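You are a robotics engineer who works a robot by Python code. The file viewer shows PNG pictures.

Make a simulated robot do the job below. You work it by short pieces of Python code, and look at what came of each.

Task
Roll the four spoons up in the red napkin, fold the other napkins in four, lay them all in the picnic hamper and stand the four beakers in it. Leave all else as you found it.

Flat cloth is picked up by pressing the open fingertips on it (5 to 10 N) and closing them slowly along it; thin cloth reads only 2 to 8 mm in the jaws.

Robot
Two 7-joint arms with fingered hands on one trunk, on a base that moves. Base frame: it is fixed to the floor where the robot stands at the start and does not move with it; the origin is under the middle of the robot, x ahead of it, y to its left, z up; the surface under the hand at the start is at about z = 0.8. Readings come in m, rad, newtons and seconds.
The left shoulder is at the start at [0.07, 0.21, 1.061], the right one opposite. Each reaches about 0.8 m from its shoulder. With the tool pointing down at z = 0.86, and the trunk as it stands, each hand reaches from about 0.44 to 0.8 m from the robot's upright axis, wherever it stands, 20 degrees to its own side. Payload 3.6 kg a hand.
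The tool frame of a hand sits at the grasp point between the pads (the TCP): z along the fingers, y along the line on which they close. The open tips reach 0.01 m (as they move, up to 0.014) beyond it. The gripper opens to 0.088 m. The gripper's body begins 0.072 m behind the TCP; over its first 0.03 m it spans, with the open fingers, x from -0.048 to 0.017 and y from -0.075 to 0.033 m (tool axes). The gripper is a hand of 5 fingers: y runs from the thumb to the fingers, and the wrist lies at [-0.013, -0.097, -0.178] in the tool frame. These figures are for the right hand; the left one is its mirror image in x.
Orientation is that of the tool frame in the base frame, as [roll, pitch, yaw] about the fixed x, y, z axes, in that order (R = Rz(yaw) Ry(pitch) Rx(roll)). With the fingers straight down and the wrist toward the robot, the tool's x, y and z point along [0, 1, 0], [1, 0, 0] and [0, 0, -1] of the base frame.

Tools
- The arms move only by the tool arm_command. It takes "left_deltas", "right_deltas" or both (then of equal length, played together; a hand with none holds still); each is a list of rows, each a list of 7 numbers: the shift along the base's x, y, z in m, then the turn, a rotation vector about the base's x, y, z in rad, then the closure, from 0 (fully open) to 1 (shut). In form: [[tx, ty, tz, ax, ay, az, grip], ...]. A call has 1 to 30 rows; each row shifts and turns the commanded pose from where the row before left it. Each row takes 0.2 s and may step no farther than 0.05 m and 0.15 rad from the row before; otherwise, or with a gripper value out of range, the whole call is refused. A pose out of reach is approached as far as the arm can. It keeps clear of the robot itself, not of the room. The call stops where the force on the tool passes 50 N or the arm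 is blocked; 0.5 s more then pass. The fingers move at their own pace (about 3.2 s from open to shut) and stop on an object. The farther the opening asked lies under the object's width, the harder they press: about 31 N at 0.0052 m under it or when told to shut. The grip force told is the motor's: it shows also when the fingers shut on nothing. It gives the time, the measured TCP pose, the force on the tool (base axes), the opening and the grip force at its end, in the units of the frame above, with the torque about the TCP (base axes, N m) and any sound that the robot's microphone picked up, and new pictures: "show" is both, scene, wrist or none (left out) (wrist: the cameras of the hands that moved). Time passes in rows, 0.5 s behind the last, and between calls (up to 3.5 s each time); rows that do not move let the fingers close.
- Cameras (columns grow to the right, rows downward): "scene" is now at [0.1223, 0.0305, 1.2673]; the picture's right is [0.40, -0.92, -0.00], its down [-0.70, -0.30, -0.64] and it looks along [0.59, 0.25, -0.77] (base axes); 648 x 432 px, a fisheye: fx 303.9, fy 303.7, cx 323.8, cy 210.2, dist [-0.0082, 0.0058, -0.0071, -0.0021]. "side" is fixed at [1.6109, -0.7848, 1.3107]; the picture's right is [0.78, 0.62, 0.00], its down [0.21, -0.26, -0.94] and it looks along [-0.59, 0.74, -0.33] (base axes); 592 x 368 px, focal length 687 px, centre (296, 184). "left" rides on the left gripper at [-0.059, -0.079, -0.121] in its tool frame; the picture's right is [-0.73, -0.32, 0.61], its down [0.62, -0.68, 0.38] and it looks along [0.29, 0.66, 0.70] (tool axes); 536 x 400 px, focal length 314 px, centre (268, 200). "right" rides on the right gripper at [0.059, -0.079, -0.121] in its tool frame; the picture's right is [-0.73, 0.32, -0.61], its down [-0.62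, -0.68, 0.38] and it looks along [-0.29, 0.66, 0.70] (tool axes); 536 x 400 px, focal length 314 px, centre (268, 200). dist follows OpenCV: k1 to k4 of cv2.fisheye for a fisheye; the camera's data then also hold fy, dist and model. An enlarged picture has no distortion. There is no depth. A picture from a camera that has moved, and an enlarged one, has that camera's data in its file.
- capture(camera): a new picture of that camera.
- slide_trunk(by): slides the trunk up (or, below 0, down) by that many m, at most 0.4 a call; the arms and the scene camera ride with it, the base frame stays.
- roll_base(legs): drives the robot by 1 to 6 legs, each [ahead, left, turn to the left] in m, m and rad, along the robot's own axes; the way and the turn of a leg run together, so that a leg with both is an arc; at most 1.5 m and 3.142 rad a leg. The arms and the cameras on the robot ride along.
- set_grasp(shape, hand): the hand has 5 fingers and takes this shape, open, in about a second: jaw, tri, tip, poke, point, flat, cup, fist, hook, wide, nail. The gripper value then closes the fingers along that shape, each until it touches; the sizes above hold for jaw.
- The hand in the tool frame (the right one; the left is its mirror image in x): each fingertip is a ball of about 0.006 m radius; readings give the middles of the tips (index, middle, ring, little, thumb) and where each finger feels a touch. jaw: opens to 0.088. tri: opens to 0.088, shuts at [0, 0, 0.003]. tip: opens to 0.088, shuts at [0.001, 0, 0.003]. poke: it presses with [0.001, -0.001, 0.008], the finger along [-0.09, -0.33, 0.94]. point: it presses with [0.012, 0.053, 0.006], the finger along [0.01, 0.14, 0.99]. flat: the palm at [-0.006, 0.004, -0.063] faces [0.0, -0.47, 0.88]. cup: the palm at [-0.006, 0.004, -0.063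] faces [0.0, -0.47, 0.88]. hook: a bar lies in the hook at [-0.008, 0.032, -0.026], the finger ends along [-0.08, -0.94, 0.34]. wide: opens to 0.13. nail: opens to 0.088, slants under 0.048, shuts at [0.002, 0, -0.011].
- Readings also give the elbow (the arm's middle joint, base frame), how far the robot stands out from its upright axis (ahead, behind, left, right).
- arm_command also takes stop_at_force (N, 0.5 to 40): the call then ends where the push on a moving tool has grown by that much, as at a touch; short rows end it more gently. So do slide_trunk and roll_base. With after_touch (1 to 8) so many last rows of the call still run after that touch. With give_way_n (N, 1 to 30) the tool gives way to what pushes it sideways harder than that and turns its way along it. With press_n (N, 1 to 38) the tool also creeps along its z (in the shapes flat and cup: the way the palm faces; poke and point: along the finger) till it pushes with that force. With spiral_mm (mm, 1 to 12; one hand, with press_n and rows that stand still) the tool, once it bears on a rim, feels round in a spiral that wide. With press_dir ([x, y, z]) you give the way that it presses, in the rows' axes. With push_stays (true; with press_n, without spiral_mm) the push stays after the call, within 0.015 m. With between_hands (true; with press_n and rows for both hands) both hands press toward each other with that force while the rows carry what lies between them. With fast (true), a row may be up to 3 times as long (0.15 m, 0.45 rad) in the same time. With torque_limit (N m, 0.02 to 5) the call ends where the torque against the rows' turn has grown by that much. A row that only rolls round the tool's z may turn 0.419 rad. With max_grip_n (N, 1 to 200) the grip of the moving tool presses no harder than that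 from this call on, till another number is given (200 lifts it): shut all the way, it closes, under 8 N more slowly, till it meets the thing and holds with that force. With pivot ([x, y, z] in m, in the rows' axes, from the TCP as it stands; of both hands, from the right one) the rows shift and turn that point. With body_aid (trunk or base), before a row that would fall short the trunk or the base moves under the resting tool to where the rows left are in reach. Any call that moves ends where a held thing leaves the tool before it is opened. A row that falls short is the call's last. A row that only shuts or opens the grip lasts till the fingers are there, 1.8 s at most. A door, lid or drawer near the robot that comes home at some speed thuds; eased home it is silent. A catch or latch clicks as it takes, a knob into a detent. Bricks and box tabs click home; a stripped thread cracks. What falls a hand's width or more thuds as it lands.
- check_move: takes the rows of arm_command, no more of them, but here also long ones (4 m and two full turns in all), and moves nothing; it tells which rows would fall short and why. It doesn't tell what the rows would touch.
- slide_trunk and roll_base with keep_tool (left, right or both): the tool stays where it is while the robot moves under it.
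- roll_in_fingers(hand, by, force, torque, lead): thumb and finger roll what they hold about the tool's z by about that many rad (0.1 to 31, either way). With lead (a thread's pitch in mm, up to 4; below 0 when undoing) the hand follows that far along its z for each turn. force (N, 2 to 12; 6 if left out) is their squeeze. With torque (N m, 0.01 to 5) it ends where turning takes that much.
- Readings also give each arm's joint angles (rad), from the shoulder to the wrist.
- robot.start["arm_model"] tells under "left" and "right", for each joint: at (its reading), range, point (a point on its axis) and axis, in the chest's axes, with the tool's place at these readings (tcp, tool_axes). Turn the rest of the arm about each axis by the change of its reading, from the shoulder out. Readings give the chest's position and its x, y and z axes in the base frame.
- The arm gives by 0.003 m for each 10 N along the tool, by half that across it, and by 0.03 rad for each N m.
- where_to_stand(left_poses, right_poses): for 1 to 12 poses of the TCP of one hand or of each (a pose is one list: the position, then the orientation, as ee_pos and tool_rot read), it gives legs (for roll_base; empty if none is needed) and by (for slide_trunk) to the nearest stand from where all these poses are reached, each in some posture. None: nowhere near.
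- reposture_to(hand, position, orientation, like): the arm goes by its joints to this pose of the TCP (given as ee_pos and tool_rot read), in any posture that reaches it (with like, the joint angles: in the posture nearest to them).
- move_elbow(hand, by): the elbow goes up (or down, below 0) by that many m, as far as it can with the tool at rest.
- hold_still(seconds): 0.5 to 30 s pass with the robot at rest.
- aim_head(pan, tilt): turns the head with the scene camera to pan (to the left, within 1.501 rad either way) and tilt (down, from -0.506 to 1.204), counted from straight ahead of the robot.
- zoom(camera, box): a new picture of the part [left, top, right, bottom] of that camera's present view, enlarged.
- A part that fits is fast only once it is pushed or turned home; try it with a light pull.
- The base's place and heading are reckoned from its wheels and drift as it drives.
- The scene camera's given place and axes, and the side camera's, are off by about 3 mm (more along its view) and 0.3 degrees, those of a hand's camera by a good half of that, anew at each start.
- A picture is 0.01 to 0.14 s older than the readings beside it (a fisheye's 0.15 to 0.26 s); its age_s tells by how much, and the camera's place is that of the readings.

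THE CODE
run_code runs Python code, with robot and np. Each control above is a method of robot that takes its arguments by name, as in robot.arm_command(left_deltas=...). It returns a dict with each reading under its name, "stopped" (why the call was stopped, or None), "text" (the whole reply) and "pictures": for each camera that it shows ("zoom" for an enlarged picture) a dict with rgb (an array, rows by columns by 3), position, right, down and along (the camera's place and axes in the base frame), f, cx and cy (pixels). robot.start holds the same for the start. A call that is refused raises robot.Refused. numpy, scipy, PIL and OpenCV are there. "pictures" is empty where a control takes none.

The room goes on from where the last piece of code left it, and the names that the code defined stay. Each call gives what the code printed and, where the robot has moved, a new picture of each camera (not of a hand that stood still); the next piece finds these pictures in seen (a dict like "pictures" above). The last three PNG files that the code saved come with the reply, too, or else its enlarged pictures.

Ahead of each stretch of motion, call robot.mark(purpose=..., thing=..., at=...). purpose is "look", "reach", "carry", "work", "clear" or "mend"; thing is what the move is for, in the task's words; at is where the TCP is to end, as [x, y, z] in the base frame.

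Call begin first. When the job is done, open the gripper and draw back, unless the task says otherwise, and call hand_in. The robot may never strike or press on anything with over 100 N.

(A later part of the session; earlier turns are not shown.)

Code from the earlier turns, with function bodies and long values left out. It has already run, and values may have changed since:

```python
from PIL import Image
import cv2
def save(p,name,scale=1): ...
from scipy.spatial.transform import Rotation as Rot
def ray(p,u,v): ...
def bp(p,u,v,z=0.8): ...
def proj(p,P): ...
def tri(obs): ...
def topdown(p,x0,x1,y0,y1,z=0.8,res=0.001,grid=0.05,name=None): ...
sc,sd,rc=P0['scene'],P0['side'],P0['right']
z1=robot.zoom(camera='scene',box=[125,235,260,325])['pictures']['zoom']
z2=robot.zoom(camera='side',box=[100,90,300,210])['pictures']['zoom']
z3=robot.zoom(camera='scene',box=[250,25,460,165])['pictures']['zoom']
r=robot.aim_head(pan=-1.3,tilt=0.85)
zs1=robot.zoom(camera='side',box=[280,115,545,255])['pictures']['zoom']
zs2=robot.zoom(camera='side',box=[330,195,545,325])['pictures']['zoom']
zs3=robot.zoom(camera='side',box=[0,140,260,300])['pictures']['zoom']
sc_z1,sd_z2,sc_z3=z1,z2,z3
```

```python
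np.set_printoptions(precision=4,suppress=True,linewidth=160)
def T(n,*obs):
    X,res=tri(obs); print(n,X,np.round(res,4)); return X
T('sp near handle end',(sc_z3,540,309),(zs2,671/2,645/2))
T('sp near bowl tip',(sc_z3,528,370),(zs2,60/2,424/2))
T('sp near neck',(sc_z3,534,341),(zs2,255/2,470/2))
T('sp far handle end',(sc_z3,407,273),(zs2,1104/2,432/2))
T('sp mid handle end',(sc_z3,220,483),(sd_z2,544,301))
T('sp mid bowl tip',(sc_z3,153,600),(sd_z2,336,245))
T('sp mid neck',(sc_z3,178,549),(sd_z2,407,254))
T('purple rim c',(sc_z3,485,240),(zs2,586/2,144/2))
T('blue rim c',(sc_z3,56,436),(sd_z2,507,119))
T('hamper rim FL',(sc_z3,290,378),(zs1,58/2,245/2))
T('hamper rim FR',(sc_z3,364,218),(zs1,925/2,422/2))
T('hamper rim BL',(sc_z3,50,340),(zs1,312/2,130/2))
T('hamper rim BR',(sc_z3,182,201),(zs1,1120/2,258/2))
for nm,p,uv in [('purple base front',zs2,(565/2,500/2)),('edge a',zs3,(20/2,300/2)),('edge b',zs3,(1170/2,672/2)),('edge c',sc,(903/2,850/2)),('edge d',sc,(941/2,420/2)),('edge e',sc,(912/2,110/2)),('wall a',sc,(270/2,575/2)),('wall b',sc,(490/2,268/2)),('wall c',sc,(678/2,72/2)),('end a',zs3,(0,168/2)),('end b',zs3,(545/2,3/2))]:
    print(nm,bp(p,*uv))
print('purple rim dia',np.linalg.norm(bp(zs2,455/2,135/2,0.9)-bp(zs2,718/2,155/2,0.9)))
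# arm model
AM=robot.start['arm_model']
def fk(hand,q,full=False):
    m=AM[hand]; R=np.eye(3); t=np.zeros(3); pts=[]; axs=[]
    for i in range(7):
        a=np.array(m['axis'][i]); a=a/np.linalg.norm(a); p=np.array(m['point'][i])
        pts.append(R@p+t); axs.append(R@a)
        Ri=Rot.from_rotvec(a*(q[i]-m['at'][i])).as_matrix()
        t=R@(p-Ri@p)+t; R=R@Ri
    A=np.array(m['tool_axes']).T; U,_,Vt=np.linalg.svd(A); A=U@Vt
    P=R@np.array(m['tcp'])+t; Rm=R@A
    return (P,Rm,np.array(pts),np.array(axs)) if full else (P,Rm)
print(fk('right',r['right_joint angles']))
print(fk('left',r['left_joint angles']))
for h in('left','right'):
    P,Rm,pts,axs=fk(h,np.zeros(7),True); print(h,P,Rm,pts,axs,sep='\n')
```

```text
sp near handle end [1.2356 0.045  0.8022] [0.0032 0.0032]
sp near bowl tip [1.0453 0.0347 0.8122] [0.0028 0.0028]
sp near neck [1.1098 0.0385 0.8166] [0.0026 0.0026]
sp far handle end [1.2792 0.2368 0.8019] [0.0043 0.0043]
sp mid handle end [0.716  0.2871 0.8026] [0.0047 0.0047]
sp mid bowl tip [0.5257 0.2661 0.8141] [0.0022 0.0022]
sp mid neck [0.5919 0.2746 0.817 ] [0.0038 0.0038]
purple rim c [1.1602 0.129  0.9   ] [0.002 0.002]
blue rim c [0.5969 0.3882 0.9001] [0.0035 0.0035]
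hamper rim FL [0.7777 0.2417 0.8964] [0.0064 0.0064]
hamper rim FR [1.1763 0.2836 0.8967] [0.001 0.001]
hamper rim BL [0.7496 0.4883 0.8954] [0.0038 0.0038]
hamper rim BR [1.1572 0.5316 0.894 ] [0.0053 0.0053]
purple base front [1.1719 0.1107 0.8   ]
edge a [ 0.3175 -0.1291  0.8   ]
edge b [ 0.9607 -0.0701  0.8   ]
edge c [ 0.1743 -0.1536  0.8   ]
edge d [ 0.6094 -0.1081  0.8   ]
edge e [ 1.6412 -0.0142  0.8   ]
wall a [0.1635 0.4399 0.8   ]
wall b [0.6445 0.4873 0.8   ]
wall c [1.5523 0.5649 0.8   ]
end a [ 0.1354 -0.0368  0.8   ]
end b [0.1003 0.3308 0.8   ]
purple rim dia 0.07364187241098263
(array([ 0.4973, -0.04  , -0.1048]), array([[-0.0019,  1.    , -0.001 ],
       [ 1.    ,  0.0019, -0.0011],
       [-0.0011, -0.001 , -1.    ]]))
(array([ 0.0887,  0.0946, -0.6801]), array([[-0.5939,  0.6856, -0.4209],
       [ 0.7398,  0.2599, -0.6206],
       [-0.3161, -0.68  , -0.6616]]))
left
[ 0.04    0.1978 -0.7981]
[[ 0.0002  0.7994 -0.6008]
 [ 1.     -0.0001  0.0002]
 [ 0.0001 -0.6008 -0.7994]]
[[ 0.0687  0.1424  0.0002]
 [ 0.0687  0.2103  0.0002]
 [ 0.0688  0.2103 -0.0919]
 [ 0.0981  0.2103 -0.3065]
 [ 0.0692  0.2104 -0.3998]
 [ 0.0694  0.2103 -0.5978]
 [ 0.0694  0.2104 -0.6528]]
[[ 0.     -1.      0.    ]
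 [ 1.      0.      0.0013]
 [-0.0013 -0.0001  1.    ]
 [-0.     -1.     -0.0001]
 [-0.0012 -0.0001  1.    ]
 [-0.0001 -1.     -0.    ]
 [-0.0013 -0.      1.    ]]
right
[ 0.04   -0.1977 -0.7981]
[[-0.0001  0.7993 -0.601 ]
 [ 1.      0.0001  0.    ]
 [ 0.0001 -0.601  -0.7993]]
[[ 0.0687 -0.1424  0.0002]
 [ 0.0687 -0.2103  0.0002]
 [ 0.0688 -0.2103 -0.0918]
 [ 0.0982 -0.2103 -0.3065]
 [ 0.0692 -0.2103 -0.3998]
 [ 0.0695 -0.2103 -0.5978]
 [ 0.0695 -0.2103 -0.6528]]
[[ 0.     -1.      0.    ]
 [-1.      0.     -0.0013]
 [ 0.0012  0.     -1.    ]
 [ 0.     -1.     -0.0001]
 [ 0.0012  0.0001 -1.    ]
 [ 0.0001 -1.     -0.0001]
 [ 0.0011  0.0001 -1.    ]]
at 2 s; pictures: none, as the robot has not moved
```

```python
TH=0.092; O_T=np.array([0.146,-0.151,0.0]); RT=Rot.from_euler('z',TH).as_matrix()
def toB(p): return O_T+RT@np.asarray(p,float)
def toT(p): return RT.T@(np.asarray(p,float)-O_T)
sc2=r['pictures']['scene']
for nm,p,uv,z in [('floor line',sc2,(140/2,570/2),0),('floor line',sc2,(280/2,335/2),0),('leg',sc2,(288/2,337/2),0),('leg',sc2,(322/2,297/2),0),('leg',sc,(1152/2,427/2),0),('leg',sc,(1198/2,442/2),0),('counter corner',sd,(523/2,593/2),0.8),('counter edge',sd,(320/2,732/2),0.8),('counter edge',sc2,(215/2,245/2),0.8),('counter edge',sc2,(45/2,490/2),0.8)]:
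    print(nm,toT(bp(p,*uv,z)))
for nm,p in dict(sp3e=[1.2356,0.045,.802],sp3t=[1.0453,0.0347,.812],sp4e=[1.2792,0.2368,.802],sp2e=[.716,.2871,.8026],sp2t=[.5257,.2661,.814],purple=[1.1602,.129,.9],blue=[.5969,.3882,.9],yellow=bp(sc,496/2,442/2,.9),red=bp(sc,366/2,414/2,.9),sp1e=bp(sc,422/2,371/2,.802),sp1t=bp(sc,558/2,412/2,.813),sp4t=bp(sc_z3,383,325,.813)).items(): print(nm,toT(p))
from scipy.optimize import least_squares
def ik(hand,P,Rm,q0=None,w=0.01):
    m=AM[hand]; lo=np.array(m['range'])[:,0]+0.03; hi=np.array(m['range'])[:,1]-0.03
    if q0 is None: q0=np.array([1.2,0.6,-1.2 if hand=='right' else 1.2,1.6,0.9 if hand=='right' else -0.9,-0.8,0.8 if hand=='right' else -0.8])
    q0=np.clip(q0,lo+1e-3,hi-1e-3)
    def f(q):
        p,R=fk(hand,q); return np.r_[(p-P)*5,Rot.from_matrix(R@Rm.T).as_rotvec(),w*(q-q0)]
    o=least_squares(f,q0,bounds=(lo,hi)); e=f(o.x)
    return o.x,np.linalg.norm(e[:3])/5,np.linalg.norm(e[3:6])
# tool orientation in the table frame: yaw 0 = fingers' side toward +v (wrist toward robot); pitch>0: fingers point toward the tool's +y; lean>0: about tool y
R_DOWN_T=np.array([[-1,0,0],[0,1,0],[0,0,-1]],float)
def ori(yaw=0,pitch=0,lean=0):
    return Rot.from_euler('z',yaw,degrees=True).as_matrix()@Rot.from_euler('y',lean,degrees=True).as_matrix()@Rot.from_euler('x',pitch,degrees=True).as_matrix()@R_DOWN_T
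def ikT(hand,p,Rm,stand,q0=None):
    ur,vr,hd,zc=stand; Rc=Rot.from_euler('z',90+hd,degrees=True).as_matrix()
    q,ep,er=ik(hand,Rc.T@(np.array(p)-[ur,vr,zc]),Rc.T@Rm,q0)
    el=Rc@fk(hand,q,True)[2][3]+[ur,vr,zc]
    return q,round(ep,4),round(er,3),el
print(ori(0,30)[:,2],ori(0,0,20)[:,2])
for st in [(0.60,-0.17,0,1.16),(0.56,-0.17,0,1.16),(0.56,-0.2,0,1.16)]:
    print(st)
    for nm,h,p,Rm in [('sp1','left',[0.355,0.48,0.81],ori(-90,0,0)),('sp1 lean','left',[0.355,0.48,0.81],ori(-90,0,20)),('sp2','left',[0.51,0.385,0.81],ori()),('sp2','right',[0.51,0.385,0.81],ori()),('sp3','right',[1.0,0.10,0.81],ori()),('sp4','right',[1.06,0.28,0.81],ori()),('put','right',[0.455,0.21,0.81],ori()),('put','left',[0.455,0.21,0.81],ori())]:
        print(nm,h,*ikT(h,p,Rm,st))
```

```text
floor line [ 1.4999 -0.1684  0.    ]
floor line [ 1.5634 -1.1884  0.    ]
leg [ 1.5156 -1.182   0.    ]
leg [ 1.5066 -1.4223  0.    ]
leg [ 1.5323 -1.211   0.    ]
leg [ 1.5388 -1.4714  0.    ]
counter corner [ 0.8433 -0.0157  0.8   ]
counter edge [ 0.8426 -0.2347  0.8   ]
counter edge [ 0.9024 -0.6155  0.8   ]
counter edge [ 0.8198 -0.0424  0.8   ]
sp3e [1.103  0.0951 0.802 ]
sp3t [0.9126 0.1023 0.812 ]
sp4e [1.164  0.2821 0.802 ]
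sp2e [0.6078 0.3839 0.8026]
sp2t [0.4164 0.3805 0.814 ]
purple [1.0356 0.1856 0.9   ]
blue [0.4985 0.4955 0.9   ]
yellow [0.2283 0.3845 0.9   ]
red [0.2178 0.5113 0.9   ]
sp1e [0.3545 0.5699 0.802 ]
sp1t [0.3381 0.3894 0.813 ]
sp4t [0.9641 0.2814 0.813 ]
[ 0.     0.5   -0.866] [-0.342   0.     -0.9397]
(0.6, -0.17, 0, 1.16)
sp1 left [ 1.2278  0.2897 -0.9781  0.2023  1.6669 -1.3837 -1.8166] 0.0152 0.081 [0.3251 0.1876 1.0746]
sp1 lean left [ 0.8746  0.3362 -0.234   0.7627  1.0811 -1.3837 -1.8267] 0.0001 0.001 [0.2948 0.1409 0.995 ]
sp2 left [ 1.6901 -0.3714  2.5356  1.2636 -1.2985 -0.7515 -1.2676] 0.0738 0.37 [0.4855 0.1913 1.1716]
sp2 right [ 1.0834  0.0264 -1.4724  1.2837  0.4533 -1.3293  1.3461] 0.0 0.0 [0.7894 0.1718 1.0191]
sp3 right [ 1.2266  1.9789 -2.0876  2.3463  0.2329 -0.4462  1.1616] 0.0 0.0 [ 1.1019 -0.1989  1.1798]
sp4 right [ 0.9212  1.525  -1.4635  1.7718  1.0235 -0.4539  0.5905] 0.0 0.0 [ 1.1154 -0.0652  1.1367]
put right [ 1.5357 -0.2545 -2.1094  1.6954  0.8667 -1.3837  2.2023] 0.0 0.0 [0.7089 0.1886 1.1354]
put left [ 1.7706 -0.3714  2.5356  2.2472 -0.7032 -1.3837 -2.2351] 0.0782 0.343 [0.4855 0.1895 1.195 ]
(0.56, -0.17, 0, 1.16)
sp1 left [ 1.2158  0.2111 -0.7688  0.1934  1.4498 -1.3837 -1.7696] 0.0118 0.063 [0.3052 0.1913 1.0744]
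sp1 lean left [ 0.8355  0.2623 -0.1991  0.8485  0.9928 -1.3837 -1.7496] 0.0001 0.001 [0.2757 0.1388 0.9819]
sp2 left [ 1.28   -0.3714  2.4571  0.0649 -2.8323 -1.0504  0.4684] 0.0844 0.396 [0.4438 0.1726 1.0551]
sp2 right [ 1.066   0.1546 -1.4523  1.4136  0.4497 -1.3373  1.3304] 0.0 0.0 [0.7889 0.1698 1.0148]
sp3 right [ 1.2069  2.014  -2.0357  2.2323  0.4469 -0.3158  0.9481] 0.0 0.0 [ 1.0586 -0.2069  1.1863]
sp4 right [ 0.9199  1.5354 -1.4627  1.6467  1.2981 -0.3988  0.2904] 0.0 0.0 [ 1.0759 -0.0677  1.1386]
put right [ 1.5679 -0.1503 -2.143   1.8386  0.8217 -1.3837  2.2541] 0.0 0.0 [0.7002 0.1983 1.1439]
put left [ 1.7638 -0.3714  2.5356  2.1838 -0.7845 -1.3837 -2.1611] 0.1033 0.43 [0.4455 0.1897 1.1931]
(0.56, -0.2, 0, 1.16)
sp1 left [ 1.2771  0.0437  1.3946  0.1943 -0.6907 -1.3837 -1.935 ] 0.0267 0.132 [0.3077 0.1624 1.0771]
sp1 lean left [ 1.2147 -0.0428  1.3366  0.4152 -0.4876 -1.3573 -2.2334] 0.0 0.0 [0.3345 0.1595 1.0596]
sp2 left [ 1.2389 -0.3601  0.8756  0.0649 -1.253  -1.0202  0.4379] 0.0709 0.323 [0.4369 0.1537 1.082 ]
sp2 right [ 1.0973  0.1102 -1.4456  1.2658  0.4888 -1.2555  1.2683] 0.0 0.0 [0.7753 0.1447 1.0233]
sp3 right [ 1.1334  1.9171 -1.9293  2.1883  0.4587 -0.3426  1.0147] 0.0 0.0 [ 1.0681 -0.2067  1.1841]
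sp4 right [ 0.9175  1.4484 -1.4018  1.5456  1.3509 -0.4521  0.2207] 0.0 0.0 [ 1.0713 -0.0759  1.1241]
put right [ 1.4974 -0.0807 -2.073   1.7623  0.7725 -1.3837  2.1116] 0.0 0.0 [0.7201 0.1706 1.1243]
put left [ 1.7431 -0.3714  2.5356  2.099  -0.7528 -1.3837 -2.1322] 0.0968 0.447 [0.4455 0.1603 1.187 ]
at 2 s; pictures: none, as the robot has not moved
```

```python
QN=np.array([1.2,0.7,-1.4,1.6,0.9,-0.8,1.0])
def jac_ik(hand,P,Rm,q0,iters=150,null=True):
    m=AM[hand]; rg=np.array(m['range']); lo,hi=rg[:,0],rg[:,1]; q=np.array(q0,float)
    for it in range(iters):
        p,R,pts,axs=fk(hand,q,True)
        e=np.r_[(P-p)*4,Rot.from_matrix(Rm@R.T).as_rotvec()]
        J=np.r_[4*np.cross(axs,p-pts).T,axs.T]
        mg=np.minimum(q-lo,hi-q); W=np.clip(mg/0.1,0.05,1)
        Jw=J*W; Ji=W[:,None]*(Jw.T@np.linalg.inv(Jw@Jw.T+1e-3*np.eye(6)))
        dq=Ji@e
        if null and it<iters-15:
            g=np.exp(-(q-lo)/0.2)-np.exp(-(hi-q)/0.2)
            dq+=(np.eye(7)-np.linalg.pinv(J)@J)@(0.3*g)
        n=np.abs(dq).max()
        if n>0.25: dq*=0.25/n
        q=np.clip(q+dq,lo,hi)
        if n<2e-4: break
    p,R=fk(hand,q)
    return q,np.linalg.norm(P-p),np.linalg.norm(Rot.from_matrix(Rm@R.T).as_rotvec()),np.minimum(q-lo,hi-q).min()
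def ikT(hand,p,Rm,stand,q0=None,iters=60):
    ur,vr,hd,zc=stand; Rc=Rot.from_euler('z',90+hd,degrees=True).as_matrix()
    q,ep,er,mg=jac_ik(hand,Rc.T@(np.array(p)-[ur,vr,zc]),Rc.T@Rm,QN if q0 is None else q0,iters)
    el=Rc@fk(hand,q,True)[2][3]+[ur,vr,zc]
    return q,round(ep,4),round(er,3),round(mg,2),el
for st in [(0.58,-0.17,0,1.16),(0.58,-0.17,0,1.22),(0.58,-0.2,0,1.2)]:
    print(st)
    for nm,h,p,Rm in [('sp1','left',[0.347,0.48,0.81],ori(-85,0,0)),('sp1 lean','left',[0.347,0.48,0.81],ori(-95,0,0)),('sp1 lean','left',[0.347,0.48,0.81],Rot.from_euler('x',20,degrees=True).as_matrix()@ori(-95,0,0)),('sp2','left',[0.51,0.385,0.81],ori()),('sp2','right',[0.51,0.385,0.81],ori()),('sp3','right',[1.0,0.10,0.81],ori()),('sp4','right',[1.06,0.28,0.81],ori()),('put','right',[0.455,0.21,0.81],ori()),('put','left',[0.455,0.21,0.81],ori())]:
        print(nm,h,*ikT(h,p,Rm,st))
for zc in (1.15,1.25,1.35):
  for vr in (-0.2,-0.3,-0.4):
    out=[]
    for pit in (-75,-60,-45,-30,0,30,50):
        q,ep,er,mg,el=ikT('right',[0.55,0.15,0.82],ori(0,pit),(0.46,vr,0,zc)); out.append((pit,mg if ep<0.002 and er<0.02 else 'X'))
    print(zc,vr,[(a,str(b)) for a,b in out])
```

```text
(0.58, -0.17, 0, 1.16)
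sp1 left [ 1.26    0.2484 -1.2061  0.1214  1.9107 -1.38   -1.7766] 0.0191 0.013 0.03 [0.3206 0.1914 1.0774]
sp1 lean left [ 1.2464  0.3318 -1.1812  0.3107  1.8397 -1.398  -1.8174] 0.0224 0.09 0.02 [0.2952 0.1855 1.0757]
sp1 lean left [ 1.204   0.5509 -1.4244  0.7171  2.101  -1.0361 -1.8939] 0.0 0.0 0.38 [0.2336 0.1583 1.0653]
sp2 left [ 1.4327  0.471  -1.9451  1.6706  0.6734 -1.0567  1.5955] 0.0 0.0 0.36 [0.2546 0.1802 1.1107]
sp2 right [ 1.4597  0.0277 -2.0033  1.3519  0.8283 -1.0888  1.6893] 0.0 0.0 0.32 [0.7724 0.2029 1.1144]
sp3 right [ 0.8447  1.9452 -1.7968  2.2911 -0.0307 -0.3538  1.5175] 0.0 0.0 0.22 [ 1.0862 -0.1698  1.2122]
sp4 right [ 0.9703  1.5326 -1.5147  1.7114  1.1521 -0.4199  0.4511] 0.0 0.0 0.8 [ 1.0957 -0.0667  1.1385]
put right [ 1.6565 -0.2712 -2.2072  1.7693  0.9249 -1.2856  2.3137] 0.0 0.0 0.13 [0.6855 0.1884 1.1681]
put left [ 1.5161  0.7061 -2.2472  2.3505  0.3516 -1.3406  2.0174] 0.0 0.0 0.07 [0.1879 0.1454 1.1287]
(0.58, -0.17, 0, 1.22)
sp1 left [ 1.1707  0.2201 -1.2813  0.0765  2.0218 -1.2862 -1.8619] 0.0358 0.032 0.04 [0.3299 0.1834 1.1092]
sp1 lean left [ 1.1464  0.3256 -1.2641  0.3193  1.9431 -1.3122 -1.867 ] 0.0444 0.063 0.1 [0.2978 0.1754 1.1052]
sp1 lean left [ 1.1174  0.2836 -1.1362  0.194   1.9476 -1.1365 -2.1963] 0.0003 0.001 0.16 [0.3092 0.1756 1.0993]
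sp2 left [ 1.1888  0.4536 -1.7953  1.534   0.5115 -1.0369  1.5152] 0.0 0.0 0.38 [0.2607 0.1638 1.1071]
sp2 right [ 1.213   0.0236 -1.8572  1.1992  0.6152 -1.0867  1.5879] 0.0 0.0 0.33 [0.7696 0.1838 1.1052]
sp3 right [ 0.6801  1.7532 -1.798   2.1413 -0.4686 -0.4262  1.961 ] 0.0 0.0 0.37 [ 1.0971 -0.1239  1.2376]
sp4 right [ 0.8764  1.4194 -1.5617  1.5756  1.0051 -0.2863  0.5832] 0.0 0.0 0.94 [ 1.0892 -0.0434  1.1724]
put right [ 1.4171 -0.2418 -2.2307  1.6343  0.7446 -1.3204  2.2558] 0.0 0.0 0.09 [0.6945 0.1849 1.1582]
put left [ 1.0092  0.8019 -1.869   2.1961  0.148  -1.3436  1.7452] 0.0 0.0 0.07 [0.1685 0.0917 1.089 ]
(0.58, -0.2, 0, 1.2)
sp1 left [ 1.1775  0.3303 -1.2826  0.3286  1.9839 -1.239  -1.7087] 0.0532 0.052 0.17 [0.2965 0.1483 1.0935]
sp1 lean left [ 1.1612  0.3301 -1.0432  0.3662  1.7077 -1.3738 -1.8028] 0.0634 0.079 0.04 [0.294  0.1483 1.0951]
sp1 lean left [ 1.1458  0.3387 -1.2312  0.329   2.0006 -1.1044 -2.0948] 0.0191 0.017 0.29 [0.2936 0.1447 1.0863]
sp2 left [ 1.2405  0.4229 -1.7805  1.4454  0.6044 -1.0003  1.4318] 0.0 0.0 0.41 [0.2697 0.1425 1.1003]
sp2 right [ 1.2382 -0.0015 -1.8075  1.0946  0.6768 -1.0523  1.4753] 0.0 0.0 0.36 [0.7615 0.1565 1.0939]
sp3 right [ 0.7444  1.762  -1.7288  2.1517 -0.1444 -0.394   1.6743] 0.0 0.0 0.36 [ 1.0969 -0.1551  1.2192]
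sp4 right [ 0.9514  1.379  -1.5423  1.5242  1.1724 -0.3644  0.4175] 0.0 0.0 0.99 [ 1.0859 -0.0599  1.1504]
put right [ 1.4727 -0.2099 -2.1952  1.6071  0.7911 -1.2742  2.178 ] 0.0 0.0 0.14 [0.7033 0.1608 1.1547]
put left [ 1.2254  0.7645 -1.9934  2.1666  0.2781 -1.2822  1.8016] 0.0 0.0 0.13 [0.1765 0.0903 1.1081]
1.15 -0.2 [(-75, '0.13'), (-60, '0.28'), (-45, '0.36'), (-30, '0.34'), (0, '0.03'), (30, '0.11'), (50, '0.3')]
1.15 -0.3 [(-75, 'X'), (-60, '0.14'), (-45, '0.32'), (-30, '0.38'), (0, '0.21'), (30, '0.32'), (50, '0.46')]
1.15 -0.4 [(-75, 'X'), (-60, 'X'), (-45, '0.18'), (-30, '0.37'), (0, '0.36'), (30, '0.26'), (50, '0.49')]
1.25 -0.2 [(-75, '0.15'), (-60, '0.32'), (-45, '0.39'), (-30, '0.35'), (0, '0.0'), (30, '0.46'), (50, '0.5')]
1.25 -0.3 [(-75, 'X'), (-60, '0.18'), (-45, '0.36'), (-30, '0.42'), (0, '0.2'), (30, '0.42'), (50, '0.52')]
1.25 -0.4 [(-75, 'X'), (-60, 'X'), (-45, '0.18'), (-30, '0.42'), (0, '0.4'), (30, '0.44'), (50, '0.54')]
1.35 -0.2 [(-75, '0.08'), (-60, '0.35'), (-45, '0.43'), (-30, '0.4'), (0, '0.23'), (30, '0.49'), (50, '0.41')]
1.35 -0.3 [(-75, 'X'), (-60, 'X'), (-45, '0.4'), (-30, '0.48'), (0, '0.37'), (30, '0.51'), (50, '0.45')]
1.35 -0.4 [(-75, 'X'), (-60, 'X'), (-45, 'X'), (-30, '0.41'), (0, '0.6'), (30, '0.62'), (50, '0.48')]
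at 2 s; pictures: none, as the robot has not moved
```

```python
def brief(r,hands=('left','right')):
    print('t',r['time_s'],'stopped',r['stopped'],'base',r['robot x, y, heading'],'chest z',r['chest position'][2])
    for h in hands:
        if h+'_ee_pos' in r:
            print(' ',h,'T',toT(r[h+'_ee_pos']),'F',r[h+'_contact_force'],'w',r[h+'_gripper_width'],'g',r[h+'_grasp_force'],'q',r[h+'_joint angles'],'elb',np.round(toT(r[h+'_elbow']),2))
    known=('time_s','left_','right_','trunk travel','robot x','stands out','chest ','head pan')
    for l in r['text'].split('\n'):
        if not l.startswith(known) or 'touch' in l: print('  >',l)
def twist(d,th):
    d=np.asarray(d[:2],float)
    if abs(th)<1e-6: return [d[0],d[1],0.0]
    c,s_=np.cos(th/2),np.sin(th/2); k=2*s_/th
    return [float((c*d[0]+s_*d[1])/k),float((-s_*d[0]+c*d[1])/k),float(th)]
tgt=toB([0.56,-0.62,0])
robot.mark(purpose='reach',thing='spoons',at=list(map(float,toB([0.60,-0.12,1.05]))))
robot.aim_head(pan=0.0,tilt=0.8)
robot.slide_trunk(by=0.10)
r=robot.roll_base(legs=[[0,-0.45,0],twist(tgt-[0,-0.45,0],TH+np.pi/2)])
brief(r); print(toT(r['robot x, y, heading'][:2]+[0]))
```

```text
t 13.2 stopped None base [0.7818, -0.7286, 1.669] chest z 1.1598
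  left T [ 0.4858 -0.5422  0.4802] F [-0.1, -0.5, -0.7] w 0.088 g 0.1 q [-0.607, 0.106, -0.208, 1.365, 0.485, -0.653, 0.506] elb [ 0.34 -0.71  0.89]
  right T [ 0.618  -0.1307  1.054 ] F [0.3, -0.5, -0.4] w 0.0877 g 0.0 q [2.059, 0.489, -1.873, 1.988, 1.285, -1.292, 1.56] elb [ 0.91 -0.3   1.28]
  > cut short: leg 2
[ 0.58   -0.6336  0.    ]
at 13 s; pictures: scene, right, left, side
```

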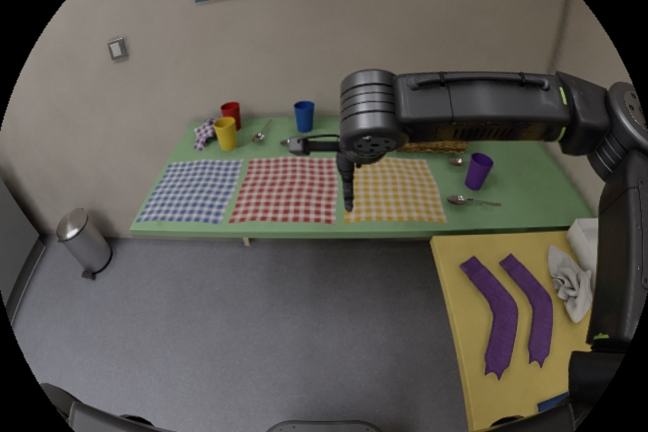

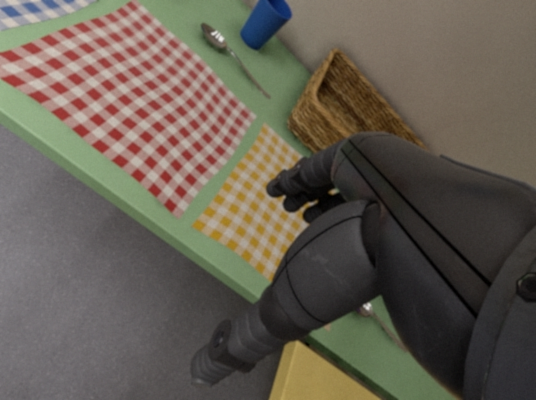

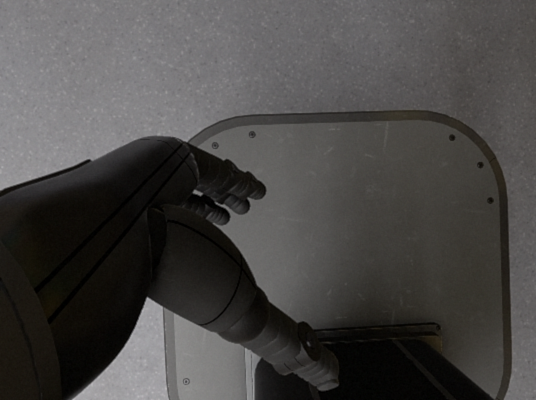

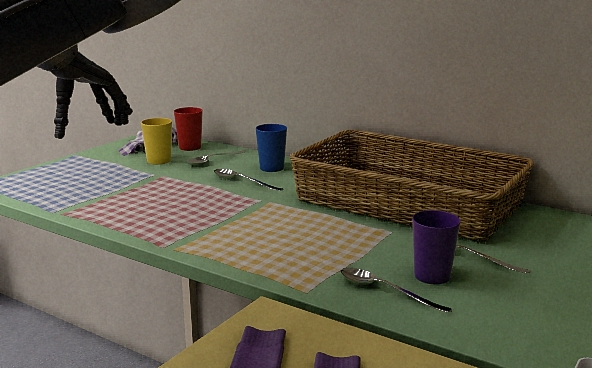

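```python
def tdT(p,u0,u1,v0,v1,z=0.8,res=0.001,grid=0.05,name=None,marks=()):
    us=np.arange(u0,u1,res); vs=np.arange(v1,v0,-res)
    U,V=np.meshgrid(us,vs); P=np.stack([U,V,np.full_like(U,z)],-1)@RT.T+O_T
    uv=proj(p,P).astype(np.float32)
    im=cv2.remap(np.ascontiguousarray(p['rgb']).astype(np.uint8),uv[...,0]-0.5,uv[...,1]-0.5,cv2.INTER_CUBIC)
    if grid:
        ov=im.copy()
        gu=np.arange(np.ceil(u0/grid-1e-9)*grid,u1,grid); gv=np.arange(np.ceil(v0/grid-1e-9)*grid,v1,grid)
        for g in gu: c=int(round((g-u0)/res)); cv2.line(ov,(c,0),(c,im.shape[0]),(255,255,255),1)
        for g in gv: c=int(round((v1-g)/res)); cv2.line(ov,(0,c),(im.shape[1],c),(255,255,255),1)
        im=cv2.addWeighted(ov,0.3,im,0.7,0)
        for g in gu: cv2.putText(im,'%.2f'%g,(int((g-u0)/res)-14,12),cv2.FONT_HERSHEY_SIMPLEX,0.38,(255,255,0),1)
        for g in gv: cv2.putText(im,'%.2f'%g,(2,int((v1-g)/res)+4),cv2.FONT_HERSHEY_SIMPLEX,0.38,(255,255,0),1)
    for m in marks: cv2.drawMarker(im,(int(round((m[0]-u0)/res)),int(round((v1-m[1])/res))),(0,255,255),cv2.MARKER_CROSS,10,1)
    if name: Image.fromarray(im).save(name)
    return im
a=tdT(seen['scene'],-0.05,1.25,-0.05,0.62,res=0.00125,grid=0.1)
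b=tdT(sc,-0.05,1.25,-0.05,0.62,res=0.00125,grid=0.1)
Image.fromarray(np.vstack([a,b])).save('a.png')
def RX(d): return Rot.from_euler('x',d,degrees=True).as_matrix()
def RY(d): return Rot.from_euler('y',d,degrees=True).as_matrix()
def RZ(d): return Rot.from_euler('z',d,degrees=True).as_matrix()
for st in [(0.56,-0.17,0,1.16),(0.50,-0.17,0,1.16),(0.50,-0.2,0,1.16)]:
    print(st)
    for nm,h,p,Rm in [('sp1 t10','left',[0.347,0.475,0.81],RX(10)@ori(85)),('sp1 t20','left',[0.347,0.475,0.81],RX(20)@ori(85)),('sp1 t30','left',[0.347,0.475,0.81],RX(30)@ori(85)),('sp1 t20 p-15','left',[0.347,0.475,0.81],RX(20)@ori(85,-15)),('sp1 t20','right',[0.347,0.475,0.81],RX(20)@ori(85)),('sp4','right',[1.095,0.28,0.81],ori(0,-15)),('put','right',[0.47,0.21,0.81],ori(0,-10)),('put','left',[0.455,0.21,0.81],ori(0,0,-20))]:
        print(nm,h,*ikT(h,p,Rm,st))
```

```text
(0.56, -0.17, 0, 1.16)
sp1 t10 left [ 1.5315  0.1743 -2.2833  0.9173  1.3593 -1.3052  2.4467] 0.0 0.0 0.11 [0.3181 0.2037 1.1295]
sp1 t20 left [ 1.5354  0.254  -2.2468  1.1096  1.1343 -1.2909  2.7115] 0.0 0.0 0.12 [0.2945 0.2005 1.1316]
sp1 t30 left [ 1.4479  0.3481 -2.0979  1.2372  0.8228 -1.368   2.895 ] 0.0 0.0 0.05 [0.2686 0.1916 1.1096]
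sp1 t20 p-15 left [ 1.4986  0.4508 -2.0528  1.2181  1.101  -1.1439  2.5761] 0.0 0.0 0.27 [0.2392 0.1843 1.1263]
sp1 t20 right [ 1.1458 -0.3786 -1.1779  0.3429  1.2766 -0.6353 -1.0752] 0.0319 0.069 0.02 [0.6319 0.154  1.0572]
sp4 right [ 1.098   1.4121 -1.5225  1.3783  1.5987 -0.7631 -0.0492] 0.0 0.0 0.65 [ 1.0686 -0.0319  1.1264]
put right [ 1.6743 -0.1133 -2.1848  1.831   1.0284 -1.1634  2.1749] 0.0 0.0 0.25 [0.712  0.2009 1.1751]
put left [ 0.8248  1.0069 -1.5419  2.3424  0.1971 -1.0653  1.7232] 0.0 0.0 0.17 [0.1059 0.0378 1.033 ]
(0.5, -0.17, 0, 1.16)
sp1 t10 left [ 1.5004  0.0133 -2.2966  0.7833  1.432  -1.3482  2.4468] 0.0 0.0 0.07 [0.3073 0.2036 1.1197]
sp1 t20 left [ 1.5253  0.0882 -2.2784  1.0019  1.2314 -1.3188  2.7293] 0.0 0.0 0.09 [0.2846 0.2051 1.1277]
sp1 t30 left [ 1.4659  0.1708 -2.1627  1.1397  0.9376 -1.3843  2.939 ] 0.0 0.0 0.03 [0.2613 0.2018 1.1123]
sp1 t20 p-15 left [ 1.5146  0.2957 -2.1001  1.1597  1.1693 -1.1686  2.6479] 0.0 0.0 0.25 [0.2243 0.1982 1.129 ]
sp1 t20 right [ 1.2057 -0.4014 -1.1221  0.0873  1.5385 -0.6979 -1.4292] 0.0121 0.022 0.0 [0.5663 0.1575 1.0752]
sp4 right [ 1.0849  1.3565 -1.4988  1.0944  1.8174 -0.8031 -0.3692] 0.0 0.0 0.61 [ 1.0039 -0.0175  1.1184]
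put right [ 1.7044  0.0537 -2.2419  2.0047  0.9224 -1.1519  2.2121] 0.0 0.0 0.26 [0.704  0.2059 1.1836]
put left [ 0.9771  0.7789 -1.7054  2.2934  0.1837 -1.2158  1.8727] 0.0 0.0 0.2 [0.0947 0.0944 1.0237]
(0.5, -0.2, 0, 1.16)
sp1 t10 left [ 1.2976 -0.1703 -1.9941  0.1942  1.1906 -1.3466  2.1096] 0.0011 0.003 0.07 [0.3677 0.1524 1.0686]
sp1 t20 left [ 1.4353  0.0179 -2.1994  0.7277  1.2072 -1.2991  2.5568] 0.0 0.0 0.11 [0.3077 0.1708 1.1021]
sp1 t30 left [ 1.4183  0.1041 -2.1295  0.9223  0.9482 -1.3216  2.8138] 0.0 0.0 0.09 [0.2823 0.1705 1.0985]
sp1 t20 p-15 left [ 1.4503  0.2246 -2.0227  0.9347  1.1805 -1.156   2.4968] 0.0 0.0 0.26 [0.2468 0.1699 1.1113]
sp1 t20 right [ 1.181  -0.3709 -1.1788  0.1568  1.5718 -0.6903 -1.4063] 0.0393 0.016 0.03 [0.574  0.1285 1.0659]
sp4 right [ 1.1273  1.2435 -1.5015  0.9356  1.8326 -0.8475 -0.417 ] 0.0 0.0 0.57 [ 0.9914 -0.0164  1.108 ]
put right [ 1.6762  0.0949 -2.2105  1.9159  0.9407 -1.1259  2.0903] 0.0 0.0 0.29 [0.7161 0.1764 1.1757]
put left [ 1.0226  0.7637 -1.6887  2.2072  0.254  -1.1458  1.838 ] 0.0 0.0 0.27 [0.0984 0.0732 1.0316]
at 13 s; pictures: a.png
```

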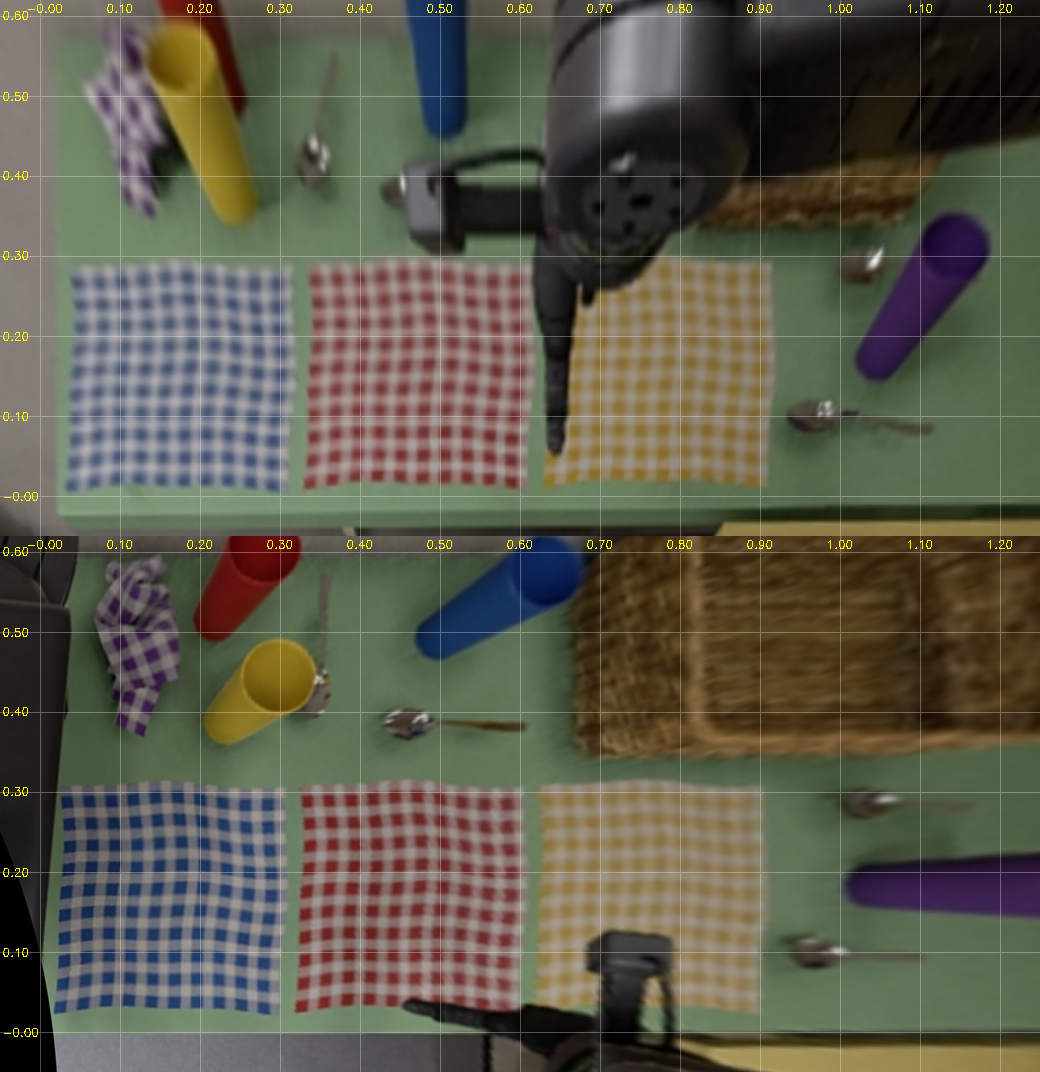

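```python
from scipy.spatial.transform import Slerp
from scipy.interpolate import PchipInterpolator
last=dict(r); GR={'left':0.0,'right':0.0}
def upd(r):
    last.update({k:v for k,v in r.items() if k not in('pictures',)}); return r
def poseT(h,r=None):
    r=r or last
    return toT(r[h+'_ee_pos']), RT.T@Rot.from_euler('xyz',r[h+'_tool_rot']).as_matrix()
def eulB(R): return [float(x) for x in Rot.from_matrix(RT@R).as_euler('xyz')]
def L(x): return [float(v) for v in x]
def mark(purpose,thing,p): robot.mark(purpose=purpose,thing=thing,at=L(toB(p)))
def samples(h,wps,step=0.04,astep=0.13,n=None,start=None):
    """wps: list of (pos,R or None,grip or None[,rows]) in the table frame -> sampled poses"""
    p0,R0=start or poseT(h); Ps=[p0]; Rs=[R0]; Gs=[GR[h]]; ts=[0.0]
    for w in wps:
        p=Ps[-1] if w[0] is None else np.array(w[0],float); R=Rs[-1] if w[1] is None else w[1]; g=Gs[-1] if w[2] is None else w[2]
        d=np.linalg.norm(p-Ps[-1]); a=np.linalg.norm(Rot.from_matrix(R@Rs[-1].T).as_rotvec())
        k=max(1,int(np.ceil(max(d/step,a/astep)-1e-6)))
        if len(w)>3 and w[3]: k=max(w[3],int(np.ceil(max(d/0.045,a/0.145))))
        Ps.append(p); Rs.append(R); Gs.append(g); ts.append(ts[-1]+k)
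    t=np.arange(int(ts[-1])+1.0) if n is None else np.linspace(0,ts[-1],n+1)
    Pl=np.stack([np.interp(t,ts,np.array(Ps)[:,i]) for i in range(3)],1)
    P=PchipInterpolator(ts,np.array(Ps))(t) if len(ts)>2 else Pl
    for al in (1,0.7,0.4,0):
        Q=al*P+(1-al)*Pl
        if np.linalg.norm(np.diff(Q,axis=0),axis=1).max()<0.0495: break
    return Q,Slerp(ts,Rot.from_matrix(np.array(Rs)))(t).as_matrix(),np.interp(t,ts,Gs)
def torows(S):
    P,R,G=S
    return [L(np.r_[RT@(P[i]-P[i-1]),RT@Rot.from_matrix(R[i]@R[i-1].T).as_rotvec(),np.clip(G[i],0,1)]) for i in range(1,len(P))]
def plan(left=None,right=None,**kw):
    W={h:w for h,w in(('left',left),('right',right)) if w}
    S={h:samples(h,w,**kw) for h,w in W.items()}
    n=max(len(x[0]) for x in S.values())-1
    return {h+'_deltas':torows(S[h] if len(S[h][0])-1==n else samples(h,W[h],n=n,**kw)) for h in W}
def run(rows,quiet=False,**kw):
    n=len(next(iter(rows.values())))
    nch=int(np.ceil(n/30)); sz=int(np.ceil(n/nch))
    for i in range(0,n,sz):
        r=upd(robot.arm_command(**{k:v[i:i+sz] for k,v in rows.items()},**kw))
        for k,v in rows.items(): GR[k.split('_')[0]]=v[i:i+sz][-1][6]
        if r['stopped']: break
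    if not quiet: brief(r,[k.split('_')[0] for k in rows])
    return r
def go(left=None,right=None,step=0.04,astep=0.13,**kw): return run(plan(left,right,step=step,astep=astep),**kw)
def chk(left=None,right=None,**kw):
    rows=plan(left,right,**kw); n=len(next(iter(rows.values())))
    if n>30: rows=plan(left,right,step=0.08,astep=0.26)
    t=robot.check_move(**rows)['text']; print('check',n,':',t)
st=(0.58,-0.634,0,1.16)
q=ikT('left',[0.29,-0.254,1.0],ori(0,0),st); print(q)
mark('reach','spoons',[0.29,-0.254,1.0])
r=upd(robot.reposture_to(hand='left',position=L(toB([0.29,-0.254,1.0])),orientation=eulB(ori(0,0)),like=L(q[0]))); brief(r)
chk(right=[([1.02,-0.394,1.0],ori(0,10),0)])
```

```text
(array([ 1.2556,  1.6107, -1.1796,  2.5133,  1.1119, -1.2285,  1.0056]), np.float64(0.0069), np.float64(0.015), np.float64(0.0), array([ 0.0621, -0.548 ,  1.1662]))
Traceback (most recent call last):
  File "code11", line 54, in <module>
    r=upd(robot.reposture_to(hand='left',position=L(toB([0.29,-0.254,1.0])),orientation=eulB(ori(0,0)),like=L(q[0]))); brief(r)
          ~~~~~~~~~~~~~~~~~~^^^^^^^^^^^^^^^^^^^^^^^^^^^^^^^^^^^^^^^^^^^^^^^^^^^^^^^^^^^^^^^^^^^^^^^^^^^^^^^^^^^^^^^^
Refused: it found no way there; nothing moved
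at 13 s; pictures: scene, side
```

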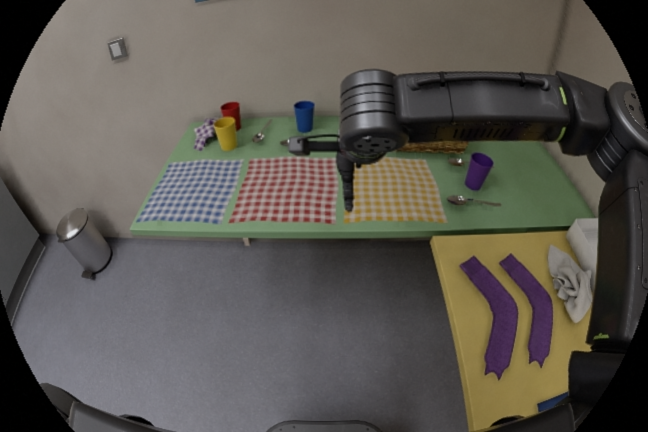

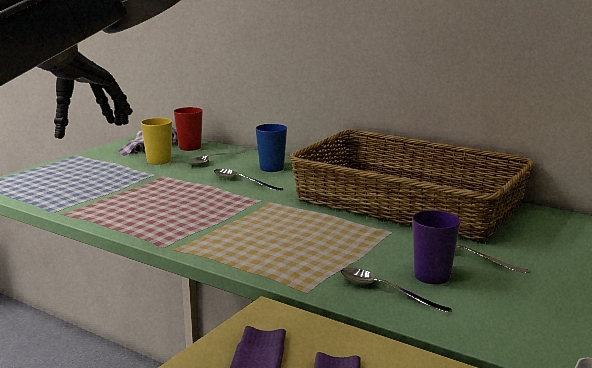

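```python
pl,Rl=poseT('left'); print(pl,Rl)
print(ikT('left',[0.34,-0.17,0.98],ori(0,0),st))
print(ikT('right',[1.02,-0.38,0.98],ori(0,10),st))
Rm=Slerp([0,1],Rot.from_matrix([Rl,ori(0,0)]))(0.55).as_matrix()
WL=[([0.38,-0.30,0.66],Rm,0),([0.34,-0.20,0.86],ori(0,5),0),([0.34,-0.17,0.98],ori(0,0),0)]
WR=[([0.85,-0.17,1.0],ori(0,5),0),([1.03,-0.38,0.97],ori(0,10),0)]
chk(left=WL,right=WR)
```

```text
[ 0.4858 -0.5422  0.4802] [[-0.7356 -0.2647  0.6236]
 [-0.6005  0.6809 -0.4193]
 [-0.3136 -0.6829 -0.6598]]
(array([ 1.8917,  1.216 , -1.9398,  2.2861,  1.008 , -1.164 ,  1.2108]), np.float64(0.0), np.float64(0.0), np.float64(0.23), array([ 0.0915, -0.4368,  1.192 ]))
(array([ 0.6695,  2.5288, -1.4297,  2.4778,  1.0545,  0.0778,  0.6332]), np.float64(0.0), np.float64(0.0), np.float64(0.04), array([ 0.9903, -0.7078,  1.3463]))
check 18 : every row is in reach
left fingertips at the last pose, as now bent (base frame): [[0.501, -0.24, 0.978], [0.487, -0.241, 0.977], [0.473, -0.242, 0.98], [0.46, -0.245, 0.996], [0.505, -0.34, 0.979]]
right fingertips at the last pose, as now bent (base frame): [[1.197, -0.388, 0.977], [1.211, -0.386, 0.976], [1.225, -0.385, 0.979], [1.238, -0.389, 0.995], [1.211, -0.485, 0.961]]
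at 13 s; pictures: scene, side
```

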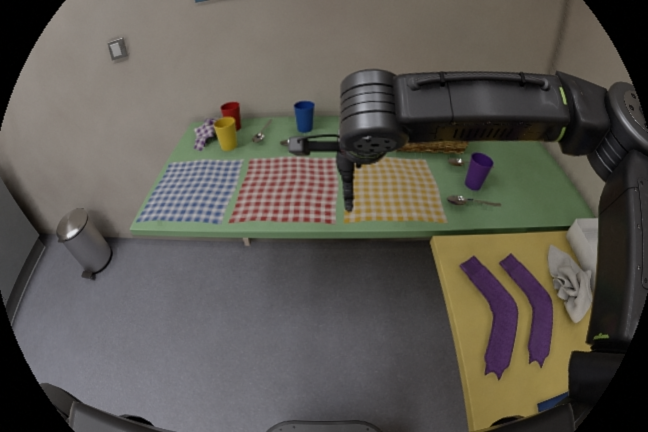

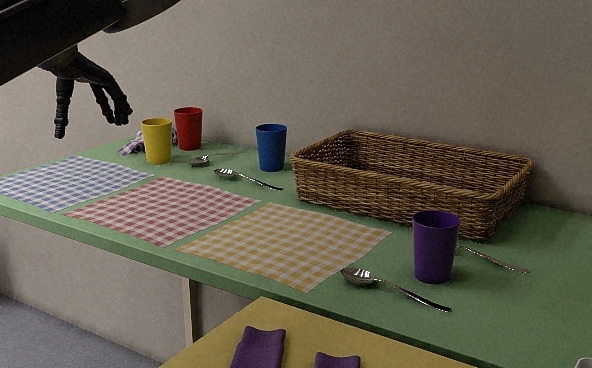

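```python
WR=[([0.85,-0.17,1.0],ori(0,0),0),([1.02,-0.35,0.95],ori(0,5),0)]
mark('reach','spoons',[0.34,-0.17,0.98])
r=go(left=WL,right=WR)
if not r['stopped'] and poseT('left')[0][2]>0.96:
    mark('reach','spoons',[0.29,0.27,0.98])
    r=upd(robot.roll_base(legs=[[0.435,0.04,-0.006]])); brief(r); print(toT(r['robot x, y, heading'][:2]+[0]))
```

```text
t 18.2 stopped None base [0.7819, -0.7285, 1.669] chest z 1.1601
  left T [ 0.3404 -0.171   0.9802] F [1.4, 0.2, -0.4] w 0.088 g 0.1 q [1.082, 1.197, -1.03, 2.306, 0.939, -1.408, 1.044] elb [ 0.09 -0.44  1.11]
  right T [ 1.0192 -0.3511  0.9503] F [-0.2, -0.3, -0.1] w 0.0877 g 0.1 q [1.983, 2.428, -1.888, 2.431, 1.312, -1.047, 0.04] elb [ 1.01 -0.75  1.07]
  > left joints allow a turn about the tool's z of: [2.443, 0.0]
  > right joints allow a turn about the tool's z of: [0.175, -3.316]
t 21.4 stopped None base [0.6976, -0.2937, 1.661] chest z 1.1601
  left T [0.2977 0.2739 0.9799] F [1.4, -0.6, -0.3] w 0.088 g 0.1 q [1.08, 1.197, -1.03, 2.304, 0.939, -1.408, 1.044] elb [0.05 0.01 1.11]
  right T [0.976  0.0898 0.9506] F [0.1, -0.8, -0.3] w 0.0877 g 0.0 q [1.981, 2.428, -1.885, 2.431, 1.316, -1.049, 0.038] elb [ 0.97 -0.31  1.07]
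[ 0.5362 -0.1928  0.    ]
at 21 s; pictures: scene, right, left, side
```

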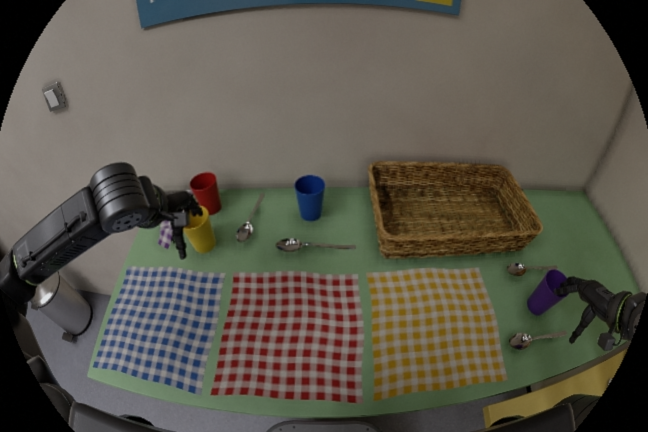

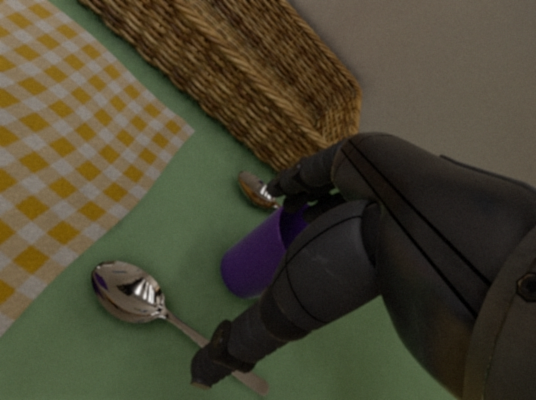

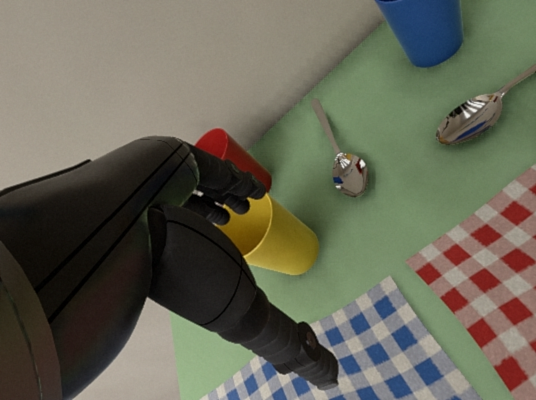

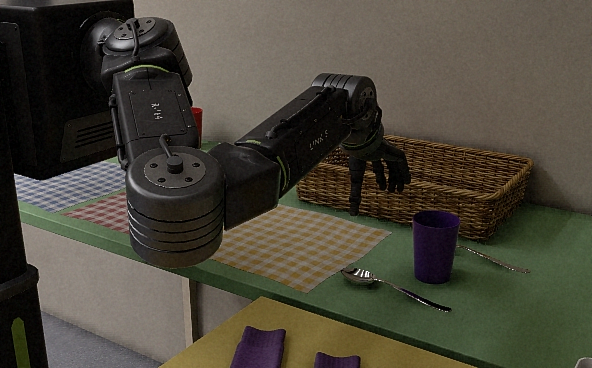

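```python
def Z(cam,box,name=None,scale=1):
    z=robot.zoom(camera=cam,box=[int(b) for b in box])['pictures']['zoom']
    if name: save(z,name,scale)
    return z
za=Z('scene',[215,170,385,290]); zb=Z('scene',[470,240,600,390]); S1=dict(seen)
a=tdT(za,0.28,0.66,0.26,0.6,z=0.812,res=0.0006,grid=0.02); b=tdT(S1['left'],0.28,0.66,0.26,0.6,z=0.812,res=0.0006,grid=0.02)
Image.fromarray(np.hstack([a,b])).save('a.png')
a=tdT(zb,0.86,1.22,0.0,0.36,z=0.812,res=0.0006,grid=0.02); b=tdT(S1['right'],0.86,1.22,0.0,0.36,z=0.812,res=0.0006,grid=0.02)
Image.fromarray(np.hstack([a,b])).save('b.png')
tdT(S1['scene'],-0.05,1.25,-0.05,0.62,res=0.001,grid=0.05,name='c.png');
```

```text
at 21 s; pictures: a.png, b.png, c.png
```

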